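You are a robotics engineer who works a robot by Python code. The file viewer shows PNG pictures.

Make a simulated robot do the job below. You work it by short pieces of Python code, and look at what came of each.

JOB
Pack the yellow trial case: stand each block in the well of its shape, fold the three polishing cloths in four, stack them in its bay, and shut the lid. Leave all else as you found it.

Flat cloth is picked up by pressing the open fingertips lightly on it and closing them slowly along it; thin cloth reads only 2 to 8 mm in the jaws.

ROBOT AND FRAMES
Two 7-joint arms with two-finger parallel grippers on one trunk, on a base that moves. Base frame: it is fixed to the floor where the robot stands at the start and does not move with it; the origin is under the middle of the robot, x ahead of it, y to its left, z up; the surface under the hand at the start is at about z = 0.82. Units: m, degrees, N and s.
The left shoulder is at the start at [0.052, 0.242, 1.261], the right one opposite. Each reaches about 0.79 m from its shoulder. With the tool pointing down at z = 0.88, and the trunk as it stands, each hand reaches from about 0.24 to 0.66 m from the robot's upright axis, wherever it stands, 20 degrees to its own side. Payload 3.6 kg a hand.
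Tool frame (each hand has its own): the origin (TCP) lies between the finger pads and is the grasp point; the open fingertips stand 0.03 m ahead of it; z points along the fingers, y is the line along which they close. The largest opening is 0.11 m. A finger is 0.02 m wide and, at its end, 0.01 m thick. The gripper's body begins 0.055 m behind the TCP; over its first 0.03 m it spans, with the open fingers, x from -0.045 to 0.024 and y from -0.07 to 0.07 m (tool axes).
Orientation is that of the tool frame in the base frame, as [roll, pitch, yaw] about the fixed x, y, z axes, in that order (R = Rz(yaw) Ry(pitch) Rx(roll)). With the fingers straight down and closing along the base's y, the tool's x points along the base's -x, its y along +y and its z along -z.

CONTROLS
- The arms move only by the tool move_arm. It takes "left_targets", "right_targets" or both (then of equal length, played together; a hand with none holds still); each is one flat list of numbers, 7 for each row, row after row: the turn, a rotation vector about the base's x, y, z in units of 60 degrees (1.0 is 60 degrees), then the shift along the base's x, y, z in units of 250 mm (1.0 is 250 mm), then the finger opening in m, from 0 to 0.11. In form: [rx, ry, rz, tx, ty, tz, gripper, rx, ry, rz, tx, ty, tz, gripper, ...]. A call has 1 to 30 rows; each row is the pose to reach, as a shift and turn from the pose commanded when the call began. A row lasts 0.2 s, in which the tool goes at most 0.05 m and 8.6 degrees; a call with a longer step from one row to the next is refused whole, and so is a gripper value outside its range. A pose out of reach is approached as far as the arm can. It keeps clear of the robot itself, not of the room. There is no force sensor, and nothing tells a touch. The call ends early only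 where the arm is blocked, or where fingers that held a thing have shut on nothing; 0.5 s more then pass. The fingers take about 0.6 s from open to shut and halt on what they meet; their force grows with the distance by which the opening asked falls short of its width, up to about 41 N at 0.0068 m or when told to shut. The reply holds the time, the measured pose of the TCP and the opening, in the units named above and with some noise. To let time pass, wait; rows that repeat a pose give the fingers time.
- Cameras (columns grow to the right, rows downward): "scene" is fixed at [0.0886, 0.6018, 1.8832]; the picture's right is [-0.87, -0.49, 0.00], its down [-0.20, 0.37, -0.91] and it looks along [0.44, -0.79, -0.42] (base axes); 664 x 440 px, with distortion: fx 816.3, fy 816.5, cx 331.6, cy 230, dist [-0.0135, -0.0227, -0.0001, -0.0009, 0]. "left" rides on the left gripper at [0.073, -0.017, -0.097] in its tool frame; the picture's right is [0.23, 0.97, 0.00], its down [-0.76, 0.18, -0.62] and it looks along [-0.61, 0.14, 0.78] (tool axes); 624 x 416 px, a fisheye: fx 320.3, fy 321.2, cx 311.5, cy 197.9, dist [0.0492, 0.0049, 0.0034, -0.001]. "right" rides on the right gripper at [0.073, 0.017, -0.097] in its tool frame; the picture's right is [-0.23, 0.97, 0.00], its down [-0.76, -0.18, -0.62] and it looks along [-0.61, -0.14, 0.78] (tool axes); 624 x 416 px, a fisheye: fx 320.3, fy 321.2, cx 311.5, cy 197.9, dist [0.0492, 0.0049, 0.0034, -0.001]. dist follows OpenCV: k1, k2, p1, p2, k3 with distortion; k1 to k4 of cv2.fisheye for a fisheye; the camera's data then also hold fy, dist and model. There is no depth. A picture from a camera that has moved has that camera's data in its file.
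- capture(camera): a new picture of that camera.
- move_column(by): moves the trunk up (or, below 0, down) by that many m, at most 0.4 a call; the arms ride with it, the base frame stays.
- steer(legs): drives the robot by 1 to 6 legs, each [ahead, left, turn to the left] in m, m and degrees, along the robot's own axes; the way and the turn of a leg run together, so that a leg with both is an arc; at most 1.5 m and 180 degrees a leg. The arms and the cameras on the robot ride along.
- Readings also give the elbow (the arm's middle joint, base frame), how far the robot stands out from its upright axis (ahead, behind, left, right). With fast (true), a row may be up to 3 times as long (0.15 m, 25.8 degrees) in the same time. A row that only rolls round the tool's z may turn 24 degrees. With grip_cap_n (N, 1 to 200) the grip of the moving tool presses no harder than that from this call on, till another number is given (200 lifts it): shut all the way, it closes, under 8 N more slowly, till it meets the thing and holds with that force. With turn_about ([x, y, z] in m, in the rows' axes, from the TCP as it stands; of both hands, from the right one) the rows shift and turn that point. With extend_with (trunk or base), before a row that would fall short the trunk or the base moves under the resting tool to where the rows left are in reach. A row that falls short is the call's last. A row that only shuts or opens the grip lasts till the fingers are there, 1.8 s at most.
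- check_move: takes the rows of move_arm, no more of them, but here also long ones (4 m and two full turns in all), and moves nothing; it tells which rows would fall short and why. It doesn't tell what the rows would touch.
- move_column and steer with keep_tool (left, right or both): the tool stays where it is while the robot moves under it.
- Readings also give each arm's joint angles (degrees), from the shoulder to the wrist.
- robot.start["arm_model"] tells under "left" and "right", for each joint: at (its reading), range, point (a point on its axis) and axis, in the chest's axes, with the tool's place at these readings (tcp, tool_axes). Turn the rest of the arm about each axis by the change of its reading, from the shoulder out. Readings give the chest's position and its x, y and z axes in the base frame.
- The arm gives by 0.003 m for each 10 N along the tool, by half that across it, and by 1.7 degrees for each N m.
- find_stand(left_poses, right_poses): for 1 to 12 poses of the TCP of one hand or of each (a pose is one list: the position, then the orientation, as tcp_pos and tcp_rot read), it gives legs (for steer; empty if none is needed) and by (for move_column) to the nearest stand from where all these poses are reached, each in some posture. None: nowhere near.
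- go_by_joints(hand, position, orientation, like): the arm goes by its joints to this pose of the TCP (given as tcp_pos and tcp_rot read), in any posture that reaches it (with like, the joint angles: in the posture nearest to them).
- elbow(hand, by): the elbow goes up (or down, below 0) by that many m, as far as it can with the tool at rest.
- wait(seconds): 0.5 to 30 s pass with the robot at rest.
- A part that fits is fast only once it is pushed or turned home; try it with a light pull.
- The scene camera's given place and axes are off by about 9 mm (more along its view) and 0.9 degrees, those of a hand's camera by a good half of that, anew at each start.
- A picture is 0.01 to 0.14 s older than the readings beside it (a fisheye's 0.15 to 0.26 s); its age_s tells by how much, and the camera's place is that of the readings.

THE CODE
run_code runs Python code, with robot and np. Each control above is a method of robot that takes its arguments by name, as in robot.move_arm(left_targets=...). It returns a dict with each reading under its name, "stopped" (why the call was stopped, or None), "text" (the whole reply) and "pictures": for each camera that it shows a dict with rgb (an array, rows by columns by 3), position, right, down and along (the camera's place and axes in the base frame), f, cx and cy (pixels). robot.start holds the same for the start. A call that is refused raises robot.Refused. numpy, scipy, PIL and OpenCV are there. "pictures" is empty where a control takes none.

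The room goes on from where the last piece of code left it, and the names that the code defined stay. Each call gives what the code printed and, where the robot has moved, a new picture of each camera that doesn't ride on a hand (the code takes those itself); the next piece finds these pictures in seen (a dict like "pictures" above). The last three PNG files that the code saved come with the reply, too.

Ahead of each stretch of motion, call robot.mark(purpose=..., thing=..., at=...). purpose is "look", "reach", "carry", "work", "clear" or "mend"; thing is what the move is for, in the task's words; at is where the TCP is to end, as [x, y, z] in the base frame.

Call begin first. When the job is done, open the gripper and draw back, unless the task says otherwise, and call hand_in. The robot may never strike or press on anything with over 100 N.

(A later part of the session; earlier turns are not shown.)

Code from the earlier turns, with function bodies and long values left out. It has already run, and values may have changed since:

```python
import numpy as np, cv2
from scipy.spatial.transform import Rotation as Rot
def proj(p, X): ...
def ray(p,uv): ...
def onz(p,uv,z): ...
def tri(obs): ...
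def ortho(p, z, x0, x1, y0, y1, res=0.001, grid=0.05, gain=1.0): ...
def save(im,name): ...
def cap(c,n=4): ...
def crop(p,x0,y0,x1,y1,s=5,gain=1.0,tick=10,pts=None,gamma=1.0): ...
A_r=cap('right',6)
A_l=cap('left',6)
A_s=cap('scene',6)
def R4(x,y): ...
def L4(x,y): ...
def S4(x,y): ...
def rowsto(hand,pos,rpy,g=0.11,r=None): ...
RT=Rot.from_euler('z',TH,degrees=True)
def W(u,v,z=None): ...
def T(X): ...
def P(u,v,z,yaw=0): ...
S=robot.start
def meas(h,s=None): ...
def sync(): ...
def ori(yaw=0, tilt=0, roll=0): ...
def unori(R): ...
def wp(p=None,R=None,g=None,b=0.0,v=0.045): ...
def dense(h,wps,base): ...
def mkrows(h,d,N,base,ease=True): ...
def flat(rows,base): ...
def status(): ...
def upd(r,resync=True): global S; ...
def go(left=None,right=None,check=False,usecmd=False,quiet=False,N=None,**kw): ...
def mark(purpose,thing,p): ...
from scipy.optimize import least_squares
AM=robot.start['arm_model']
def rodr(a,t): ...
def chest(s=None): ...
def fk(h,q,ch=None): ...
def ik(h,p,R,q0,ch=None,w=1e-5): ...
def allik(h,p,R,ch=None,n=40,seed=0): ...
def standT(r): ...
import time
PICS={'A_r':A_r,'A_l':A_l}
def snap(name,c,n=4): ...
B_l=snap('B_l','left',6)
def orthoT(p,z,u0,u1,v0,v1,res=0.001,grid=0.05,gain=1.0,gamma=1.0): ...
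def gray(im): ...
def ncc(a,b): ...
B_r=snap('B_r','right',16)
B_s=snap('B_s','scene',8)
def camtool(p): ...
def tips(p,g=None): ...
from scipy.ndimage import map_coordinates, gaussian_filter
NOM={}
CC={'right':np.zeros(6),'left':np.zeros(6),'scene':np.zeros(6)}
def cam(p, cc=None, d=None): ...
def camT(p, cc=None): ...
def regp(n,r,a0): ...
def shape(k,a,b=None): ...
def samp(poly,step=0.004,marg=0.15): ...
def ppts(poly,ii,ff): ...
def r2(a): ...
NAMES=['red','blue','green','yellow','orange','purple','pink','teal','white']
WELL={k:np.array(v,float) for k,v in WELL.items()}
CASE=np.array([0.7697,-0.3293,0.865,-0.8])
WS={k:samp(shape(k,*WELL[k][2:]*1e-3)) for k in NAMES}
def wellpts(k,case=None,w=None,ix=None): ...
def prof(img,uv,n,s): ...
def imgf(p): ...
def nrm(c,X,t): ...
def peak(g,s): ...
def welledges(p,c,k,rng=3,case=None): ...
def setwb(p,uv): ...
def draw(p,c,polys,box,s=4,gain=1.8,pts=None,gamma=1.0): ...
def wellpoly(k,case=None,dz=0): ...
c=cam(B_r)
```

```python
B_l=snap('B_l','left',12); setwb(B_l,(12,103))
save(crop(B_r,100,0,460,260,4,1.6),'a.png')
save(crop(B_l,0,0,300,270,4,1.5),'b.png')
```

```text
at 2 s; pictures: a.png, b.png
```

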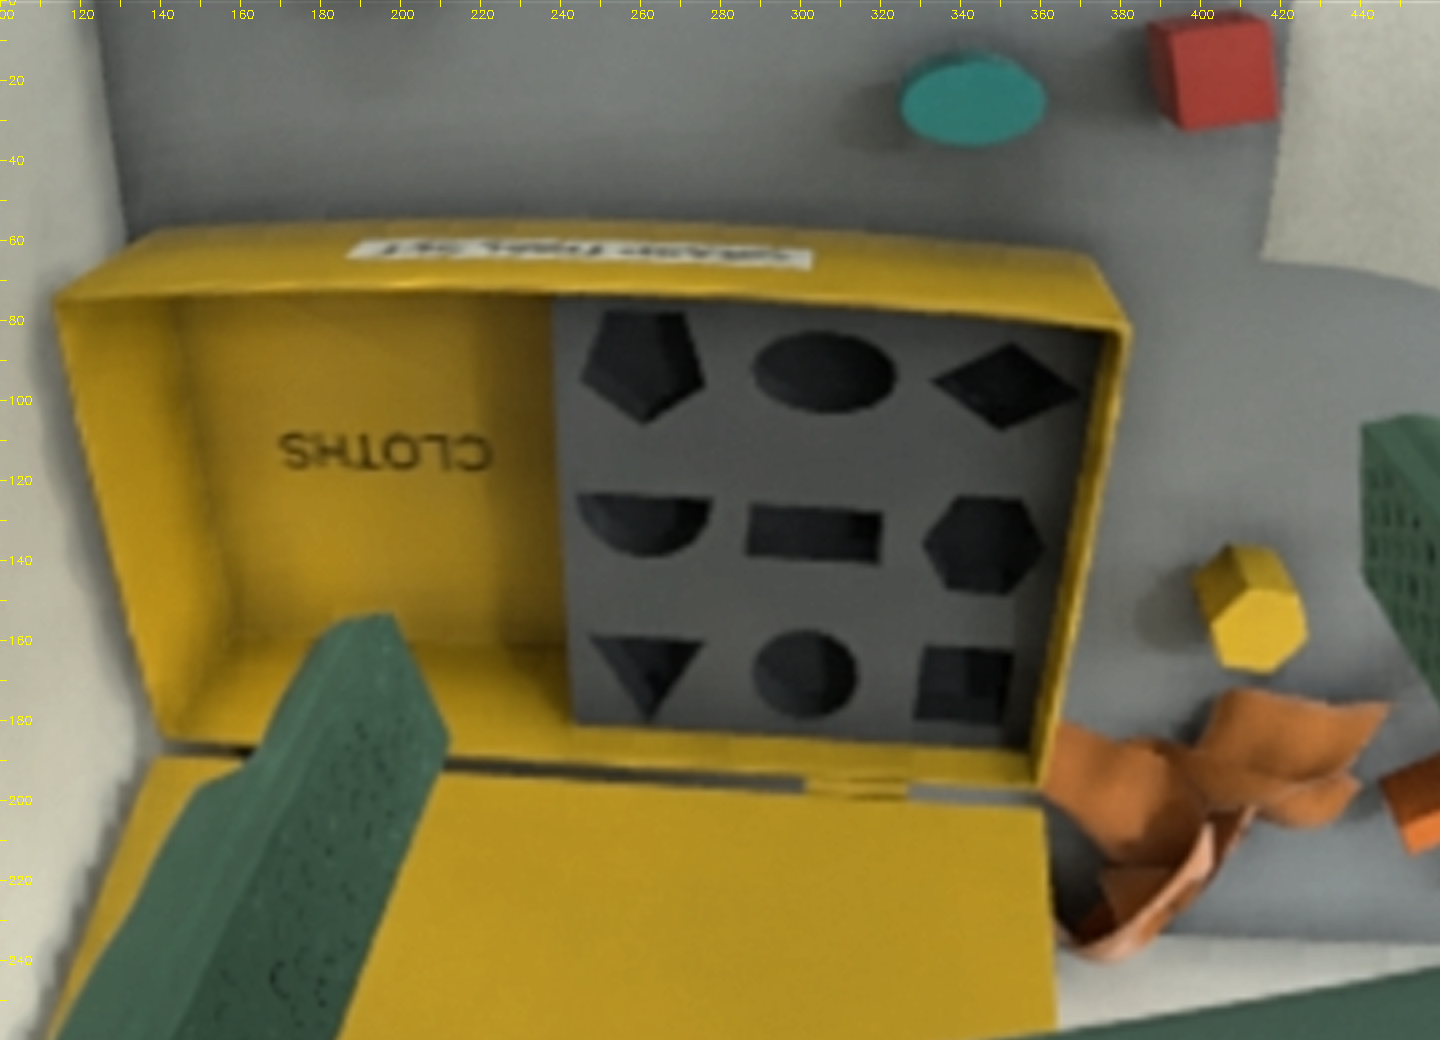

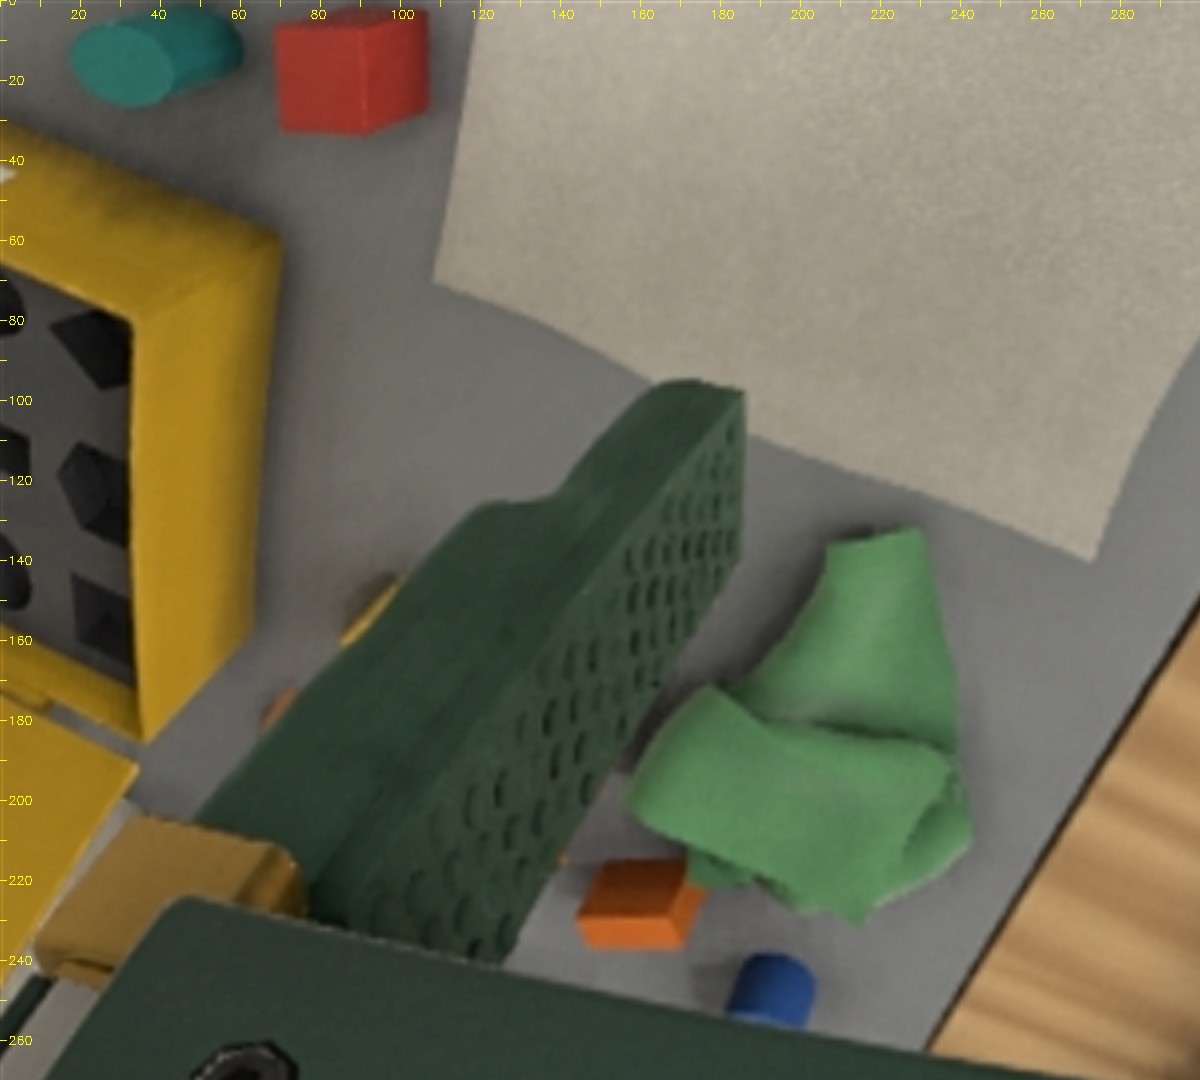

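```python
def BR4(x,y): return (100+x/4,y/4)
OBS=[('A_r','rFL',R4(978,712)),('A_r','bFL',R4(955,601)),('A_r','rBL',R4(910,1032)),('A_r','rFR',R4(63,660)),('A_r','bFR',R4(135,563)),('A_r','cl1',R4(1105,598)),('A_r','red1',R4(1115,514)),('A_r','red2',R4(1019,447)),('A_r','pink1',R4(1086,148)),
('A_l','bFL',L4(257,568)),('A_l','cl1',L4(385,612)),('A_l','cl2',L4(944,840)),('A_l','red1',L4(312,524)),('A_l','red2',L4(229,437)),('A_l','pink1',L4(268,147)),('A_l','cl3',(309,74.5)),('A_r','cl3',(569,29)),
('B_r','rFL',BR4(1132,326)),('B_r','rFR',BR4(53,297)),('B_r','rBR',BR4(163,739)),('B_r','rBL',BR4(1046,786)),('B_r','bFL',BR4(1095,257)),('B_r','bFR',BR4(152,229)),('B_r','lR',BR4(152,757)),('B_r','lL',BR4(1044,809)),('B_r','cl1',BR4(1263,258)),('B_r','cl2',(551,89)),('B_r','red1',BR4(1279,117)),('B_r','red2',BR4(1167,32)),
('B_l','rBL',L4(147,745)),('B_l','bFL',L4(283,235)),('B_l','bBL',L4(253,635)),('B_l','lL',L4(140,767)),('B_l','cl1',L4(434,282)),('B_l','cl2',L4(1093,562)),('B_l','red1',L4(366,136)),('B_l','red2',L4(274,28)),
('A_s','rBL',S4(432,708)),('A_s','rBR',S4(934,425)),('A_s','rFR',S4(1218,575)),('A_s','bFR',S4(1208,700)),('A_s','lL',S4(420,693)),('A_s','lR',S4(928,413)),('A_s','tL',S4(350,315)),('A_s','tR',S4(880,74))]
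# fingertip obs: (picture, y sign, x sign, pixel)
FOBS=[('B_r',-1,1,(197.8,153.5)),('B_r',-1,-1,(212.5,185)),('B_r',1,1,(440.3,106)),('B_r',1,-1,(440.5,143)),('B_l',-1,1,(186,97.5)),('B_l',-1,-1,(185.5,139)),('B_l',1,1,(445,151.5)),('B_l',1,-1,(427.5,185))]
SFOBS=[('A_s','A_r',S4(1236,590)),('B_s','B_r',(270+751/5,230+533/5))]
PAR=dict(cc_right=np.zeros(6),cc_left=np.zeros(6),cc_scene=np.zeros(6),case=np.array([769.7,-329.3,870,-0.8]),box=np.array([100,100,100,270,822,902.]),lid=np.array([105,908,200,18.]),fw=np.array([9.7]),
 cl1=np.array([660,-165.]),cl2=np.array([660,95.]),cl3=np.array([390,95.]),red1=np.array([600,-185,862.]),red2=np.array([575,-225,862.]),pink1=np.array([460,-220,862.]))
for k in NAMES: PAR['w_'+k]=WELL[k].copy()
def casept(P_,n):
    c=P_['case']; b=P_['box']; l=P_['lid']
    if n.startswith('cl'): return np.r_[P_[n],b[4]+1.5]*1e-3
    if n in P_: return P_[n]*1e-3
    if n[0] in 'rb': du=-b[0] if n[1]=='F' else b[1]; dv=b[2] if n[2]=='L' else -b[3]; z=b[5] if n[0]=='r' else b[4]
    else:
        dv=b[2] if n[1]=='L' else -b[3]; du=l[0]; z=l[1]
        if n[0]=='t': du+=l[2]*np.sin(np.radians(l[3])); z+=l[2]*np.cos(np.radians(l[3]))
    return np.r_[r2(c[3])@[du,dv]+c[:2],z]*1e-3
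WE={}; WPICS=[]
def caseof(P_): return P_['case']*[1e-3,1e-3,1e-3,1]
def bares(P_,rep=False):
    C={}
    def gc(n):
        if n not in C: C[n]=cam(PICS[n],P_['cc_'+PICS[n]['cam']],P_.get('d_'+n,np.zeros(6)))
        return C[n]
    R=[]
    for n,k,uv in OBS:
        e=proj(gc(n),casept(P_,k))-uv; R.append(e/0.7)
        if rep and np.abs(e).max()>1.2: print(n,k,np.round(e,1))
    for n,sy,sx,uv in FOBS:
        p=PICS[n]; e=proj(camT(p,P_['cc_'+p['cam']]),[sx*P_['fw'][0]*1e-3,sy*p['g']/2,0.03])-uv; R.append(e/0.8)
        if rep: print('finger',n,np.round(e,1))
    for ns,nh,uv in SFOBS:
        tp,tR=PICS[nh]['tool']; X=T(tp+tR.apply([0,0.0549+0.008,0.029]))+P_.get('d_'+nh,np.zeros(6))[:3]*1e-3
        e=proj(gc(ns),X)-uv; R.append(e/1.5)
        if rep: print('scene finger',np.round(e,1))
    for n,d in WE.items():
        X=np.concatenate([wellpts(k,caseof(P_),P_['w_'+k],v[0])[0] for k,v in d.items()]); e_=np.concatenate([v[1] for v in d.values()]); n_=np.concatenate([v[2] for v in d.values()])
        e=((proj(gc(n),X)-e_)*n_).sum(1); R.append(e/0.8)
        if rep: print('wells',n,len(e),e.std().round(2),np.round(P_.get('d_'+n,np.zeros(6)),2))
    for h in ('right','left'): R.append(P_['cc_'+h]/[4,4,9,.45,.45,.45])
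    R.append(P_['cc_scene']/[7,7,15,.8,.8,.8])
    for k in P_:
        if k.startswith('d_'): R.append(P_[k]/[2,2,2,.25,.25,.25])
    W_=np.array([P_['w_'+k] for k in NAMES]); G=np.array([[i,j] for i in (1,0,-1) for j in (1,0,-1)])
    pit=(W_[:,:2]*G).sum()/12; dev=W_[:,:2]-G*pit; R.append(dev.ravel()/0.3); R.append((W_[:,3]-[WELL[k][3] for k in NAMES])/20)
    R.append([(P_['fw'][0]-9.8)/0.3,(P_['lid'][2]-(P_['box'][0]+P_['box'][1]))/3,(P_['box'][4]-820)/6])
    return np.concatenate([np.ravel(r) for r in R])
def solve(fun,P_,keys=None,**kw):
    keys=keys or list(P_); sz=np.cumsum([0]+[len(P_[k]) for k in keys])
    def un(x):
        Q=dict(P_); Q.update({k:x[sz[i]:sz[i+1]] for i,k in enumerate(keys)}); return Q
    x0=np.concatenate([P_[k] for k in keys]).astype(float)
    def jac(x):
        f0=fun(un(x)); J=np.empty((len(f0),len(x)))
        for i in range(len(x)):
            y=x.copy(); y[i]+=1e-3; J[:,i]=(fun(un(y))-f0)/1e-3
        return J
    r=least_squares(lambda x:fun(un(x)),x0,jac=jac,loss='soft_l1',f_scale=1.5,x_scale='jac',max_nfev=kw.get('n',25))
    sd=np.sqrt(np.abs(np.diag(np.linalg.pinv(r.jac.T@r.jac))))
    return un(r.x),{k:sd[sz[i]:sz[i+1]] for i,k in enumerate(keys)}
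for n in ('A_r','B_r','A_l','B_l'): PAR['d_'+n]=np.zeros(6)
def adopt():
    global CASE
    CASE=caseof(PAR)
    for h in CC: CC[h]=PAR['cc_'+h]
    for k in NAMES: WELL[k]=PAR['w_'+k]
    for k in PAR:
        if k.startswith('d_'): PICS[k[2:]]['d']=PAR[k]
def getwells(n,rng=3,ks=None,minn=6):
    p=PICS[n]; c=cam(p); d={k:welledges(p,c,k,rng) for k in (ks or NAMES)}; d={k:v for k,v in d.items() if len(v[0])>=minn}
    if d: WE[n]=d
getwells('B_r',2)
t0=time.time();PAR,SD=solve(bares,PAR); adopt(); print(time.time()-t0)
for it in range(2):
    for n in ('A_r','B_r','A_l','B_l','A_s','B_s'): getwells(n,2.5)
    PAR,SD=solve(bares,PAR); adopt()
bares(PAR,True)
for k in PAR: print(k,np.round(PAR[k],2),np.round(SD[k],2))
```

```text
9.708539962768555
B_r lR [1.5 0.2]
finger B_r [-0.3 -0.3]
finger B_r [0.4 0.1]
finger B_r [-0.1 -0.2]
finger B_r [-0.   0.7]
finger B_l [0.  0.4]
finger B_l [ 0.  -0.1]
finger B_l [-0.  -0.3]
finger B_l [ 0.  -0.1]
scene finger [1.4 0.5]
scene finger [0.3 0.2]
wells B_r 292 0.2 [ 1.32  0.86 -1.44 -0.14 -0.03  0.15]
wells A_r 17 0.8 [-1.75  0.51  0.74 -0.01 -0.04  0.07]
wells A_l 24 0.62 [ 0.15 -1.11  0.09  0.19 -0.01 -0.36]
wells A_s 36 1.32 [0. 0. 0. 0. 0. 0.]
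wells B_s 33 1.07 [0. 0. 0. 0. 0. 0.]
cc_right [-2.22  1.24  6.62 -0.35 -0.06 -0.65] [0.7  0.66 0.52 0.25 0.24 0.17]
cc_left [-1.75  0.12 16.35 -0.84 -0.46  0.27] [0.79 0.84 0.45 0.35 0.29 0.16]
cc_scene [-1.13 -5.98  0.89 -0.95 -0.56 -1.05] [5.07 5.1  8.98 0.19 0.21 0.24]
case [ 744.19 -331.6   928.63   -0.45] [2.57 1.76 2.56 0.22]
box [ 68.95 122.89  97.75 271.81 816.79 897.64] [0.8  1.46 0.74 2.08 3.12 2.83]
lid [128.21 904.71 195.48  14.91] [1.66 3.04 2.06 0.69]
fw [9.41] [0.14]
cl1 [ 667.88 -167.4 ] [2.49 1.74]
cl2 [664.73  93.26] [2.81 2.42]
cl3 [402.18  91.77] [1.91 2.27]
red1 [ 609.23 -184.04  853.38] [2.15 1.61 2.85]
red2 [ 586.95 -226.08  851.57] [2.09 1.64 2.9 ]
pink1 [ 472.09 -219.73  852.35] [1.85 1.66 2.95]
w_red [54.59 54.61 31.94  0.  ] [ 0.46  0.43  0.44 20.  ]
w_blue [54.71 -0.14 36.78 -0.  ] [ 0.46  0.24  0.56 20.  ]
w_green [ 54.73 -54.9   23.68   0.  ] [ 0.46  0.45  0.45 20.  ]
w_yellow [ 0.1  54.79 20.38 -0.  ] [ 0.22  0.42  0.24 20.  ]
w_orange [ 0.04  0.03 43.17 18.52] [0.21 0.22 0.66 0.49]
w_purple [  0.35 -54.79  44.36  22.46] [0.27 0.45 0.99 0.63]
w_pink [-54.76  54.84  47.48  29.15] [0.44 0.45 1.65 1.01]
w_teal [-54.9    0.1   43.05  26.35] [0.44 0.24 0.8  0.55]
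w_white [-54.8  -54.54  20.26  -0.  ] [ 0.45  0.42  0.27 20.  ]
d_A_r [-1.75  0.51  0.74 -0.01 -0.04  0.07] [1.66 1.58 1.52 0.19 0.2  0.18]
d_B_r [ 1.32  0.86 -1.44 -0.14 -0.03  0.15] [1.68 1.57 1.56 0.19 0.2  0.19]
d_A_l [ 0.15 -1.11  0.09  0.19 -0.01 -0.36] [1.63 1.82 1.68 0.23 0.21 0.22]
d_B_l [-0.05 -0.23  0.45 -0.06 -0.13 -0.01] [1.52 1.67 1.66 0.21 0.23 0.2 ]
at 2 s; pictures: none, as the robot has not moved
```

```python
_casept=casept
def casept(P_,n):
    if n.startswith('W'):
        c=P_['case']; return np.r_[r2(c[3])@P_['w_'+n[1:]][:2]+c[:2],c[2]]*1e-3
    return _casept(P_,n)
SEED=[('A_r','Wblue',R4(709,945)),('A_s','Wblue',S4(622,691)),('A_l','Wblue',L4(28,817)),('A_r','Wteal',R4(720,728)),('A_s','Wgreen',S4(712,639)),('A_r','Worange',R4(716,845))]
OBS0=list(OBS); OBS=OBS0+SEED
WE={'B_r':WE['B_r']}
PAR['case']=np.array([769.7,-329.3,870,-0.8]); PAR['box'][:4]=[100,100,100,270]; PAR['lid'][0]=105
for k in NAMES: PAR['w_'+k]=PAR['w_'+k]*1.16; WELL[k]=PAR['w_'+k]
PAR,SD=solve(bares,PAR); adopt(); print(PAR['case'])
OBS=OBS0
for it in range(2):
    for n in ('A_r','B_r','A_l','B_l','A_s','B_s'): getwells(n,2.5)
    PAR,SD=solve(bares,PAR); adopt()
bares(PAR,True)
for k in PAR: print(k,np.round(PAR[k],2),np.round(SD[k],2))
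```

```text
[ 770.7095 -332.2241  877.2546   -0.583 ]
B_r lR [1.3 0.1]
finger B_r [-0.2 -0.3]
finger B_r [0.5 0.1]
finger B_r [-0.1 -0.4]
finger B_r [-0.   0.5]
finger B_l [0.1 0.3]
finger B_l [ 0.1 -0.3]
finger B_l [-0.1 -0.2]
finger B_l [0.  0.1]
scene finger [ 0.1 -1.7]
scene finger [-0.6 -1.8]
wells B_r 294 0.2 [ 0.71 -0.09 -1.19 -0.07 -0.04  0.1 ]
wells A_r 265 0.19 [-1.72  0.82 -0.12 -0.05 -0.06  0.04]
wells A_l 67 0.16 [-0.15 -0.33  0.83  0.   -0.11 -0.11]
wells B_l 76 0.12 [ 1.07 -0.42  0.82 -0.02 -0.06 -0.04]
wells A_s 111 0.28 [0. 0. 0. 0. 0. 0.]
wells B_s 117 0.46 [0. 0. 0. 0. 0. 0.]
cc_right [-2.26  1.22  6.57 -0.37 -0.06 -0.6 ] [0.66 0.62 0.51 0.23 0.22 0.16]
cc_left [-1.    0.65 16.34 -0.62 -0.72  0.16] [0.72 0.73 0.45 0.3  0.26 0.15]
cc_scene [ 0.24  4.02  3.33 -0.61 -0.44 -0.67] [4.7  4.57 7.92 0.16 0.19 0.17]
case [ 770.48 -332.5   878.14   -0.61] [2.65 1.76 2.56 0.19]
box [ 96.31  94.55  97.52 270.27 819.37 899.29] [0.85 1.09 0.68 1.78 2.76 2.52]
lid [ 99.6  906.9  194.24  14.19] [1.32 2.66 1.9  0.63]
fw [9.41] [0.14]
cl1 [ 667.26 -168.45] [2.29 1.61]
cl2 [663.76  91.45] [2.61 2.2 ]
cl3 [402.02  89.62] [1.79 2.1 ]
red1 [ 608.69 -184.98  856.26] [1.98 1.49 2.62]
red2 [ 586.42 -226.81  854.95] [1.94 1.53 2.67]
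pink1 [ 472.09 -220.58  856.53] [1.71 1.58 2.81]
w_red [62.37 62.41 36.17  0.  ] [ 0.45  0.43  0.4  20.  ]
w_blue [62.34 -0.15 41.69 -0.  ] [ 0.46  0.22  0.46 20.  ]
w_green [ 62.33 -62.4   26.98   0.  ] [ 0.47  0.45  0.36 20.  ]
w_yellow [-0.05 62.29 23.13 -0.  ] [ 0.2   0.42  0.22 20.  ]
w_orange [-0.01  0.2  49.23 21.64] [0.19 0.21 0.56 0.42]
w_purple [  0.49 -62.42  50.19  25.62] [0.26 0.45 0.84 0.53]
w_pink [-62.4   62.42  53.87  33.13] [0.45 0.45 1.44 0.92]
w_teal [-62.46  -0.05  49.45  29.71] [0.45 0.22 0.7  0.56]
w_white [-62.45 -62.29  23.14  -0.  ] [ 0.46  0.42  0.24 20.  ]
d_A_r [-1.72  0.82 -0.12 -0.05 -0.06  0.04] [1.46 1.54 1.41 0.18 0.19 0.17]
d_B_r [ 0.71 -0.09 -1.19 -0.07 -0.04  0.1 ] [1.55 1.5  1.47 0.18 0.2  0.17]
d_A_l [-0.15 -0.33  0.83  0.   -0.11 -0.11] [1.56 1.63 1.7  0.2  0.21 0.17]
d_B_l [ 1.07 -0.42  0.82 -0.02 -0.06 -0.04] [1.49 1.59 1.65 0.2  0.21 0.18]
at 2 s; pictures: none, as the robot has not moved
```

```python
ZT=PAR['box'][4]*1e-3
def toolT(p):
    tp,tR=p['tool']; tp=T(tp); tR=RT.inv()*tR; d=p.get('d')
    if d is not None: tp=tp+d[:3]*1e-3; tR=Rot.from_rotvec(np.radians(d[3:]))*tR
    return tp,tR
def occl_tool(p,Xt,m=0.001,held=False):
    o=camT(p)['position']; g=p['g']/2; d=Xt-o; res=np.zeros(len(Xt),bool)
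    gi=g+(0.0012 if held else -m)
    B=[([-0.045,-0.075,-0.09],[0.024+m,0.075,-0.044])]
    for s in (1,-1):
        for (w,z0,z1) in ((0.011,-0.005,0.03+m),(0.019,-0.06,0.002)):
            y=sorted([s*gi,s*(g+w+m)]); B.append(([-0.01-m,y[0],z0],[0.01+m,y[1],z1]))
    for lo,hi in B:
        t1=(np.array(lo)-o)/d; t2=(np.array(hi)-o)/d
        a=np.minimum(t1,t2).max(1); b=np.maximum(t1,t2).min(1); res|=(a<b)&(a<1)&(b>0)
    return res
def occl(p,X,**k):
    if p['cam']=='scene': return np.zeros(len(X),bool)
    tp,tR=toolT(p); return occl_tool(p,tR.inv().apply(X-tp),**k)
SZ={'red':[33,0],'blue':[38,0],'green':[23.5,0],'yellow':[21,0],'orange':[46,18.5],'purple':[46,22.5],'pink':[48,29.5],'teal':[46,26.5],'white':[21,0]}
SZ={k:np.array(v,float) for k,v in SZ.items()}
HB=37.
def blocklocal(k,sz,h,spec):
    poly=shape(k,*sz*1e-3); kind,ii,ff=spec
    X,t=ppts(poly,ii,np.where(kind==2,0,ff))
    z=np.where(kind==0,h,np.where(kind==1,0,ff*h))*1e-3
    t3=np.c_[t,0*z]; t3[kind==2]=[0,0,1]
    return np.c_[X,z],t3
def blockspec(k,sz,h,ol,step=0.003):
    poly=shape(k,*sz*1e-3); n=len(poly); tt=np.roll(poly,-1,0)-poly; no=np.c_[tt[:,1],-tt[:,0]]; no/=np.linalg.norm(no,axis=1,keepdims=True)
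    vd=ol[:2]-(poly+tt/2); cosv=(vd*no).sum(1)/np.sqrt((vd**2).sum(1)+(ol[2]-h*5e-4)**2); fr=cosv>0
    ii,ff=samp(poly,step); kind=[];I=[];F=[]
    for i,f in zip(ii,ff):
        if cosv[i]<0.0 or cosv[i]>0.12: kind.append(0);I.append(i);F.append(f)
        if cosv[i]>0.12: kind.append(1);I.append(i);F.append(f)
    for i in range(n):
        sharp=(no[i]@no[i-1])<0.8
        sil=fr[i]!=fr[i-1]
        if (sil and (not sharp or max(cosv[i],cosv[i-1])>0.1)) or (sharp and min(cosv[i],cosv[i-1])>0.12):
            for f in np.linspace(0.15,0.85,5): kind.append(2);I.append(i);F.append(f)
    return np.array(kind),np.array(I),np.array(F)
def coledges(p,c,X,t,rng,minv=7):
    uv,n=nrm(c,X,t); s=np.arange(-rng,rng+.01,0.25); im=imgf(p)
    d=prof(im,uv,n,s+0.75)-prof(im,uv,n,s-0.75); lum=d.mean(2,keepdims=True)
    g=np.sqrt((lum[...,0])**2+2*((d-lum)**2).sum(2))*np.exp(-0.3*(s/rng)**2)
    off,val,ok=peak(g,s)
    ok&=(val>minv)&(uv[:,0]>3)&(uv[:,0]<im.shape[1]-4)&(uv[:,1]>3)&(uv[:,1]<im.shape[0]-4)
    return ok,uv+n*off[:,None],n
BL={}  # u,v (mm), yaw
def bpose(b,zt=None): return Rot.from_euler('z',b[2],degrees=True),np.array([b[0]*1e-3,b[1]*1e-3,ZT if zt is None else zt])
def blockedges(n,k,b,sz,h,rng,zt=None):
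    p=PICS[n]; c=cam(p); R,o=bpose(b,zt); spec=blockspec(k,sz,h,R.inv().apply(c['position']-o))
    X,t=blocklocal(k,sz,h,spec); X=R.apply(X)+o; t=R.apply(t)
    ok,e_,n_=coledges(p,c,X,t,rng); ok&=~occl(p,X,m=0.002)
    return tuple(a[ok] for a in spec),e_[ok],n_[ok]
def fitblock(k,names,free='pose',rngs=(5,3,2,1.5),zt=None,quiet=False):
    x=np.r_[BL[k],SZ[k],HB,(ZT if zt is None else zt)*1e3]; x0=x.copy()
    sg=np.array([30,30,30,1e-3,1e-3,1e-3,1e-3])
    if 's' in free.split(): sg[3:5]=2
    if 'h' in free.split(): sg[5]=3
    if 'z' in free.split(): sg[6]=6
    for rng in rngs:
        E={n:blockedges(n,k,x[:3],x[3:5],x[5],rng,x[6]*1e-3) for n in names}; C={n:cam(PICS[n]) for n in names}
        def f(y):
            x=x0+y*sg; R,o=bpose(x,x[6]*1e-3)
            return np.concatenate([((proj(C[n],R.apply(blocklocal(k,x[3:5],x[5],E[n][0])[0])+o)-E[n][1])*E[n][2]).sum(1) for n in names if len(E[n][1])]+[y*0.4])
        r=least_squares(f,(x-x0)/sg,loss='cauchy',f_scale=max(0.35,rng/5),diff_step=None); x=x0+r.x*sg
    if not quiet: print(k,np.round(x,1),'n',[len(E[n][1]) for n in names],'med',np.median(np.abs(r.fun)).round(2))
    return x
def blockpolys(k,b=None,sz=None,h=None,zt=None,pose=None):
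    b=BL[k] if b is None and pose is None else b; sz=SZ[k] if sz is None else sz; h=h or HB
    R,o=pose or bpose(b,zt); poly=shape(k,*sz*1e-3); poly=np.r_[poly,poly[:1]]
    top=R.apply(np.c_[poly,np.full(len(poly),h*1e-3)])+o; bot=R.apply(np.c_[poly,np.zeros(len(poly))])+o
    return [top,bot]+([np.array([a,b_]) for a,b_ in zip(top,bot)] if len(poly)<9 else [])
def showb(n,k,s=8,half=32,gain=1.6,**kw):
    p=PICS[n]; c=cam(p); pl=blockpolys(k,**kw); m=proj(c,np.concatenate(pl)); mid=(m.min(0)+m.max(0))/2
    return draw(p,c,pl,np.round(np.r_[mid-half,mid+half]),s,gain)
c=cam(A_r); zt=ZT+0.037
def ini(c,uvs,dirpt=None):
    X=onz(c,np.array(uvs),zt)[:,:2]; m=X.mean(0); d=(X[0]-m); return np.r_[m*1e3,np.degrees(np.arctan2(d[1],d[0]))]
BL['green']=ini(c,[R4(720,166),R4(688,36),R4(810,76)])
BL['white']=ini(c,[R4(272,339),R4(318,291),R4(374,315),R4(372,389),R4(305,399)])
BL['red']=ini(c,[R4(1115,514),R4(1019,447)])-[0,0,45]
BL['teal']=ini(c,[R4(911,508),R4(786,512)])-[0,0,90]
BL['pink']=ini(c,[R4(1086,148),R4(1159,17)])-[0,0,90]
X=onz(c,np.array([R4(292,172),R4(425,155)]),zt)[:,:2]; d=X[1]-X[0]; a=np.degrees(np.arctan2(d[1],d[0]))+90
BL['purple']=np.r_[X.mean(0)*1e3+r2(a)@[11.5,0],a]
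cb=cam(B_r)
BL['yellow']=ini(cb,[BR4(1308,633),BR4(1209,627)])-[0,0,90]
BL['orange']=ini(cb,[(475.5,204),(450.5,206.5)]); X=onz(cb,np.array([(452.5,213.5),(475.5,204)]),zt)[:,:2]; d=X[1]-X[0]; BL['orange'][2]=np.degrees(np.arctan2(d[1],d[0]))-90
BL['blue']=np.r_[onz(cb,(484,222),zt)[:2]*1e3,0]
for k in NAMES: print(k,np.round(BL[k],1))
VW={'green':['A_r'],'white':['A_r'],'red':['A_r','B_r','A_l','B_l'],'teal':['A_r','B_r','A_l','B_l'],'pink':['A_r','A_l'],'purple':['A_r'],'yellow':['A_r','B_r'],'orange':['B_r','B_l'],'blue':['B_r','B_l']}
ims=[]
for k in NAMES:
    x=fitblock(k,VW[k],'s h' if len(VW[k])>1 else 's',(3,2,1.5)); BL[k]=x[:3]
    ims.append(showb(VW[k][0],k,6,28,sz=x[3:5],h=x[5]))
save(np.vstack([np.hstack(ims[i:i+3]) for i in (0,3,6)]),'a.png')
```

```text
red [ 597.1 -205.8   15.2]
blue [948.8  45.    0. ]
green [ 463.9 -337.3  -11.6]
yellow [ 811.4 -147.8    1.3]
orange [907.3 -21.5  32.8]
purple [ 478.2 -467.9  185.8]
pink [ 448.1 -211.8 -110.4]
teal [ 616.3 -288.1    6.2]
white [ 557.7 -483.6  -99. ]
red [ 597.2 -205.9   16.2   34.    -0.    36.4  819.4] n [49, 76, 70, 58] med 0.09
blue [948.8  45.    0.   38.    0.   37.  819.4] n [0, 0] med 0.0
green [ 466.  -337.2  -12.8   24.7   -0.    37.   819.4] n [65] med 0.1
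yellow [ 811.6 -147.4   -4.2   21.9   -0.    37.1  819.4] n [0, 59] med 0.06
orange [906.7 -21.9  34.2  46.   18.5  37.  819.4] n [4, 0] med 0.01
purple [ 477.9 -467.9  185.7   47.1   23.4   37.   819.4] n [67] med 0.07
pink [ 449.3 -212.3 -110.8   48.9   31.2   36.7  819.4] n [70, 34] med 0.08
teal [ 616.7 -287.8    9.    47.3   27.7   36.3  819.4] n [66, 48, 67, 48] med 0.11
white [ 557.6 -484.2 -100.4   22.    -0.    37.   819.4] n [74] med 0.07
at 2 s; pictures: a.png
```

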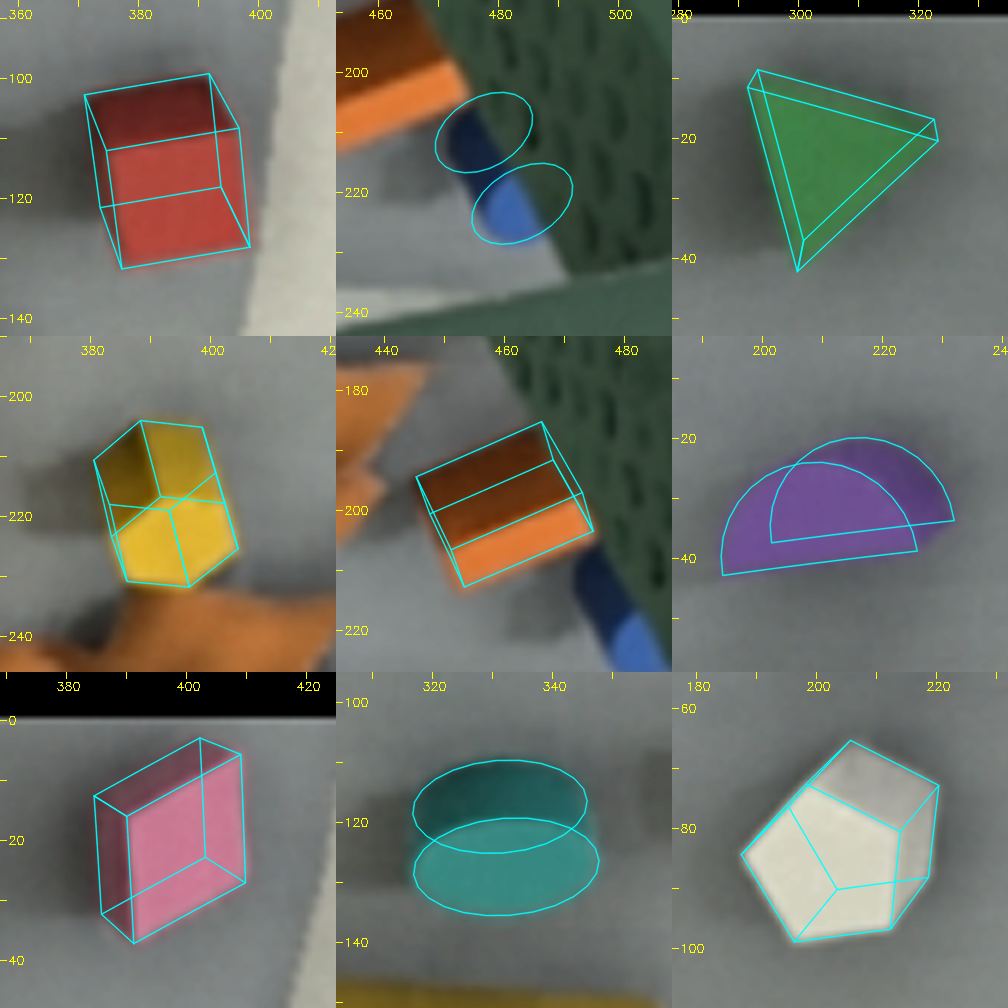

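```python
HB=36.5
SZ.update(red=np.array([34.,0]),blue=np.array([39.4,0]),green=np.array([24.7,0]),yellow=np.array([21.8,0]),orange=np.array([47,19.4]),purple=np.array([47.3,23.4]),pink=np.array([49.3,31.]),teal=np.array([47.3,27.7]),white=np.array([21.9,0]))
def fkJ(h,q,ch):
    m=AM[h]; cp,cR=ch; R=np.eye(3); t=np.zeros(3); pts=[]; ax=[]
    for i in range(7):
        pt=np.array(m['point'][i]); a=np.array(m['axis'][i]); pts.append(R@pt+t); ax.append(R@a)
        Ri=rodr(a,np.radians(q[i]-m['at'][i])); t=t+R@(pt-Ri@pt); R=R@Ri
    p=cR@(R@np.array(m['tcp'])+t)+cp; Rt=cR@R@np.array(m['tool_axes']).T; pts=np.array(pts)@cR.T+cp; ax=np.array(ax)@cR.T
    return p,Rt,pts,np.r_[np.cross(ax,p-pts).T,0.2*ax.T]
def ik(h,p,R,q0,ch=None,it=80,marg=2):
    ch=ch or chest(); lo,hi=np.array(AM[h]['range']).T; lo=lo+marg; hi=hi-marg; q=np.clip(np.array(q0,float),lo,hi); Rm=R.as_matrix()
    for i in range(it):
        pp,RR,pts,J=fkJ(h,q,ch); e=np.r_[p-pp,0.2*Rot.from_matrix(Rm@RR.T).as_rotvec()]
        if np.linalg.norm(e)<2e-4: break
        act=np.ones(7)
        for k in range(3):
            Ja=J*act; dq=np.degrees(Ja.T@np.linalg.solve(Ja@Ja.T+1e-4*np.eye(6),e))
            bad=((q>=hi-1e-6)&(dq>0))|((q<=lo+1e-6)&(dq<0))
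            if not bad.any(): break
            act[bad]=0
        q=np.clip(q+dq*min(1,20/np.abs(dq).max()),lo,hi)
    return q,np.linalg.norm(e),T(pts[3])
def allik(h,pT,R,ch=None,n=60,seed=0):
    rg=np.random.default_rng(seed); lo,hi=np.array(AM[h]['range']).T; out=[]
    for i in range(n):
        q0=rg.uniform(lo,hi); q0[0]=rg.uniform(0,150); q0[1]=rg.uniform(-20,80)
        q,e,el=ik(h,RT.apply(pT),R,q0,ch)
        if e<0.001: out.append((q,el))
    return sorted(out,key=lambda a:(a[0][5]>0,a[0][2]))
def sim(h,wps,q0=None,base=None,ch=None,show=True):
    base=base or meas(h); d=dense(h,wps,base); N=int(np.ceil(d[0][-1]))+1; q=np.array(S[h+'_joint angles'] if q0 is None else q0); worst=0; els=[]
    for p,R,g in mkrows(h,d,N,base,False):
        q,e,el=ik(h,p,R,q,ch); worst=max(worst,e); els.append(el)
    if show: print('sim err',round(worst,4),'q',np.round(q),'elbow',np.round(el,3),'min v',np.round(np.min(els,0)[1],3))
    return q
for nm,pT,R in (('green',[0.458,-0.339,0.871],ori(17,15)),('well',[0.826,-0.40,0.92],ori(29,15))):
    print(nm)
    L=allik('right',pT,R)
    for q,el in L[::max(1,len(L)//14)]: print(np.round(q),np.round(el,3))
w=[wp([0.44,-0.345,1.0],ori(17,15),0.07,b=0.05),wp([0.458,-0.339,0.871])]
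q=sim('right',w); go(right=w,check=True)
w2=w+[wp([0.458,-0.339,0.97]),wp([0.826,-0.40,0.97],ori(29,15)),wp([0.826,-0.40,0.915])]
q=sim('right',w2); r=go(right=w2,check=True)
```

```text
green
[  96.  109. -145.  135.   46.  -52.   62.] [ 0.271 -0.53   1.236]
[  84.  104. -136.  135.   41.  -48.   69.] [ 0.294 -0.529  1.252]
[  53.  100. -110.  135.   33.  -44.   79.] [ 0.328 -0.525  1.273]
[ 36.  99. -94. 135.  30. -43.  84.] [ 0.342 -0.521  1.28 ]
[ -29.    5.   39.  135.   70. -115.   15.] [ 0.132 -0.305  0.993]
[  -4.  -17.   59.  135.   65. -138.   -5.] [ 0.219 -0.16   0.957]
[  -0.  -19.   62.  135.   63. -139.   -8.] [ 0.233 -0.146  0.958]
[   4.  -21.   66.  135.   61. -141.  -12.] [ 0.249 -0.132  0.96 ]
[  58.  -21.  114.  135.   16. -123.  -78.] [ 0.466 -0.069  1.069]
[  83.   -4.  135.  135.   -8.  -98. -118.] [ 0.557 -0.135  1.175]
[146.  71. 145. 135.   8. -39. 116.] [ 0.42  -0.486  1.312]
[  96.  109. -145.  135. -162.   52. -145.] [ 0.271 -0.53   1.236]
[  94.  108. -143.  135. -162.   51. -143.] [ 0.276 -0.53   1.24 ]
[-42. 113. -30. 135. 162.  40. -75.] [ 0.442 -0.472  1.317]
[ -53.   40.   26.  135. -162.   79.  170.] [ 0.154 -0.471  1.117]
[-21.  -4.  45. 135. 162. 125. 101.] [ 0.155 -0.248  0.971]
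[  4. -21.  66. 135. 132. 141.  59.] [ 0.25  -0.132  0.96 ]
[ 88.   3. 140. 135. 114.  91.  -2.] [ 0.571 -0.164  1.204]
well
[  95.   52. -139.   45.  155.  -53.  -25.] [ 0.53  -0.386  1.24 ]
[  80.   57. -101.   45.  127.  -64.  -14.] [ 0.513 -0.404  1.207]
[ 60.  55. -55.  45. 103. -79.  -7.] [ 0.5   -0.402  1.162]
[ 51.  49. -27.  45.  87. -90.  -7.] [ 0.497 -0.386  1.131]
[  49.   33.   15.   45.   55. -105.  -13.] [ 0.508 -0.333  1.097]
[  51.   29.   27.   45.   44. -107.  -17.] [ 0.515 -0.314  1.095]
[  58.   21.   50.   45.   18. -106.  -28.] [ 0.533 -0.277  1.106]
[  66.   16.   69.   45.   -5. -101.  -39.] [ 0.549 -0.255  1.128]
[ 94.  22. 134.  45. -88. -66. -62.] [ 0.575 -0.27   1.234]
[  95.   52. -139.   45.  -54.   54.  127.] [ 0.53  -0.387  1.24 ]
[  85.   57. -113.   45.  -78.   60.  131.] [ 0.518 -0.401  1.218]
[ 50.  31.  22.  45. 162. 106.  98.] [ 0.512 -0.322  1.096]
[ 50.  30.  22.  45. 161. 106.  97.] [ 0.512 -0.321  1.096]
[ 68.  16.  74.  45. 109.  99.  78.] [ 0.552 -0.252  1.135]
[ 81.  15. 103.  45.  84.  84.  76.] [ 0.57  -0.245  1.185]
[ 97.  26. 145.  45.  44.  60.  86.] [ 0.573 -0.285  1.247]
sim err 0.0292 q [ 93.   8. 143. 135. 115.  85.  -5.] elbow [ 0.578 -0.189  1.225] min v -0.376
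11 rows: right hand would fall short: row 6, 7, 8, 9, 10 (row 6: joint 4 at its end (1 is at the shoulder); short by 0.041 m and 2.0 degrees; another posture of the arm reaches the last pose; with extend_with the robot looks for a place from which the rows are in reach)
sim err 0.0303 q [ 90.  20. 127.  44.  63.  69.  80.] elbow [ 0.575 -0.263  1.22 ] min v -0.342
22 rows: right hand would fall short: row 5, 6, 7, 8, 9, 10, 11, 12 (row 5: joint 4 at its end (1 is at the shoulder); short by 0.016 m and 1.0 degrees; another posture of the arm reaches the last pose; with extend_with the robot looks for a place from which the rows are in reach)
at 2 s; pictures: scene
```

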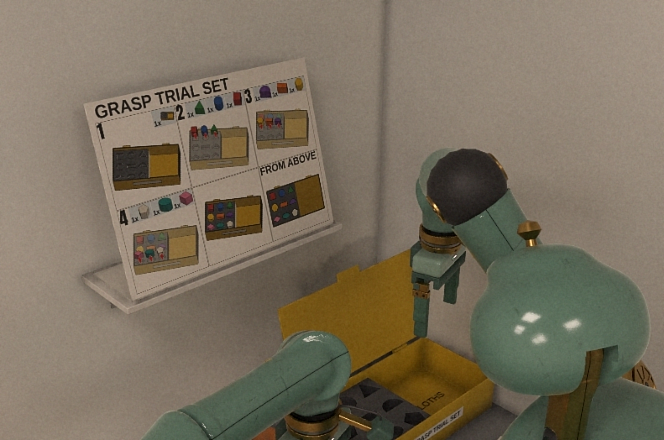

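```python
def tcp_from_tip(tip,R):
    z=(RT.inv()*R).apply([0,0,1]); return np.array(tip)-0.03*z
for tilt in (5,8,10,12):
    R=ori(17,tilt); g=tcp_from_tip([0.466,-0.337,0.842],R)
    w=[wp([0.55,-0.335,1.0],b=0.08),wp(g+[0,0,0.05],R,0.07),wp(g)]
    R2=ori(29.4,tilt); pl=tcp_from_tip([0.832,-0.395,0.882],R2)
    w2=w+[wp(g+[0.02,0,0.05]),wp([0.62,-0.37,0.985]),wp(pl+[0,0,0.05],R2),wp(pl)]
    print(tilt); q=sim('right',w2); r=go(right=w2,check=True)
go(left=[wp([0.40,0.33,1.05],ori(0,0))],check=True); sim('left',[wp([0.40,0.33,1.05],ori(0,0))])
```

```text
5
sim err 0.0002 q [ 84.  26. 129.  22.  44.  78.  98.] elbow [ 0.563 -0.294  1.192] min v -0.294
21 rows: every row is in reach
8
sim err 0.0002 q [ 87.  23. 130.  31.  49.  73.  92.] elbow [ 0.57  -0.279  1.206] min v -0.28
21 rows: every row is in reach
10
sim err 0.0001 q [ 88.  22. 128.  36.  54.  72.  88.] elbow [ 0.572 -0.273  1.21 ] min v -0.282
21 rows: every row is in reach
12
sim err 0.0002 q [ 88.  21. 126.  39.  60.  72.  84.] elbow [ 0.573 -0.266  1.211] min v -0.282
21 rows: every row is in reach
8 rows: every row is in reach
sim err 0.0 q [  91.   65.  -90.  136.  120. -107.   90.] elbow [0.212 0.55  1.25 ] min v 0.377
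at 2 s; pictures: scene
```

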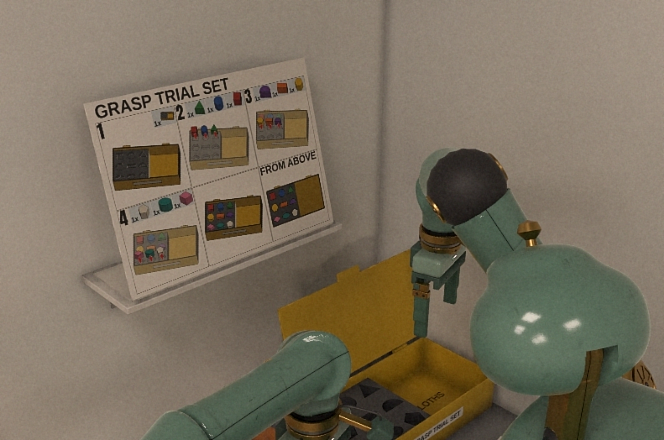

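```python
def jawoff(k,gam):
    # jaw centre in the block frame for tool yaw gam (closing along gam+90)
    poly=shape(k,*SZ[k]*1e-3); y=r2(gam)@[0,1.]; s=poly@y
    return y*(s.max()+s.min())/2, s.max()-s.min()
GRIP={}
def grasp_pose(k,gam,tilt,depth=0.014,b=None,zt=None):
    b=BL[k] if b is None else b; off,wd=jawoff(k,gam); R=ori(b[2]+gam,tilt)
    xy=b[:2]*1e-3+r2(b[2])@off; ztop=(ZT if zt is None else zt)+HB*1e-3
    z=(RT.inv()*R).apply([0,0,1]); mid=np.r_[xy,ztop-depth/2]   # middle of the gripped strip
    tip=mid+z*(depth/2)/(-z[2])
    return tip-0.03*z,R,wd
g,R,wd=grasp_pose('green',30,12); print(g,wd)
mark('reach','green triangle block',g+[0,0,0.045])
r=go(right=[wp([0.55,-0.335,1.0],b=0.08),wp(g+[0,0,0.045],R,0.06)],left=[wp([0.47,0.29,1.16])])
p=snap('g1','right',6); snap('g1s','scene',4); setwb(PICS['g1s'],(378,398))
x=fitblock('green',['g1'],'s z',(8,5,3,2)); 
save(draw(p,cam(p),blockpolys('green',x[:3],x[3:5],x[5],x[6]*1e-3)+[wellpoly(k) for k in NAMES],np.array([0,0,624,416]),2,1.6),'a.png')
```

```text
[ 0.4596 -0.3327  0.8712] 0.03705
left T [0.4705 0.29   1.1602] ypr [16.4 -0.1  0.2] g 0.1098 elb [0.287 0.513 1.326] q [111.4, 48.1, -91.7, 120.2, 142.7, -114.8, 110.7]
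right T [ 0.46   -0.3333  0.916 ] ypr [17.  11.7 -0. ] g 0.06 elb [ 0.566 -0.271  1.342] q [116.4, 22.2, 144.5, 141.1, 121.2, 58.0, -13.1]
t 5.2 chest [0.1827 0.0094 1.2634] stopped None
green [ 466.4 -339.6  -13.5   23.8   -0.    36.5  822.8] n [54] med 0.11
at 5 s; pictures: scene, a.png
```

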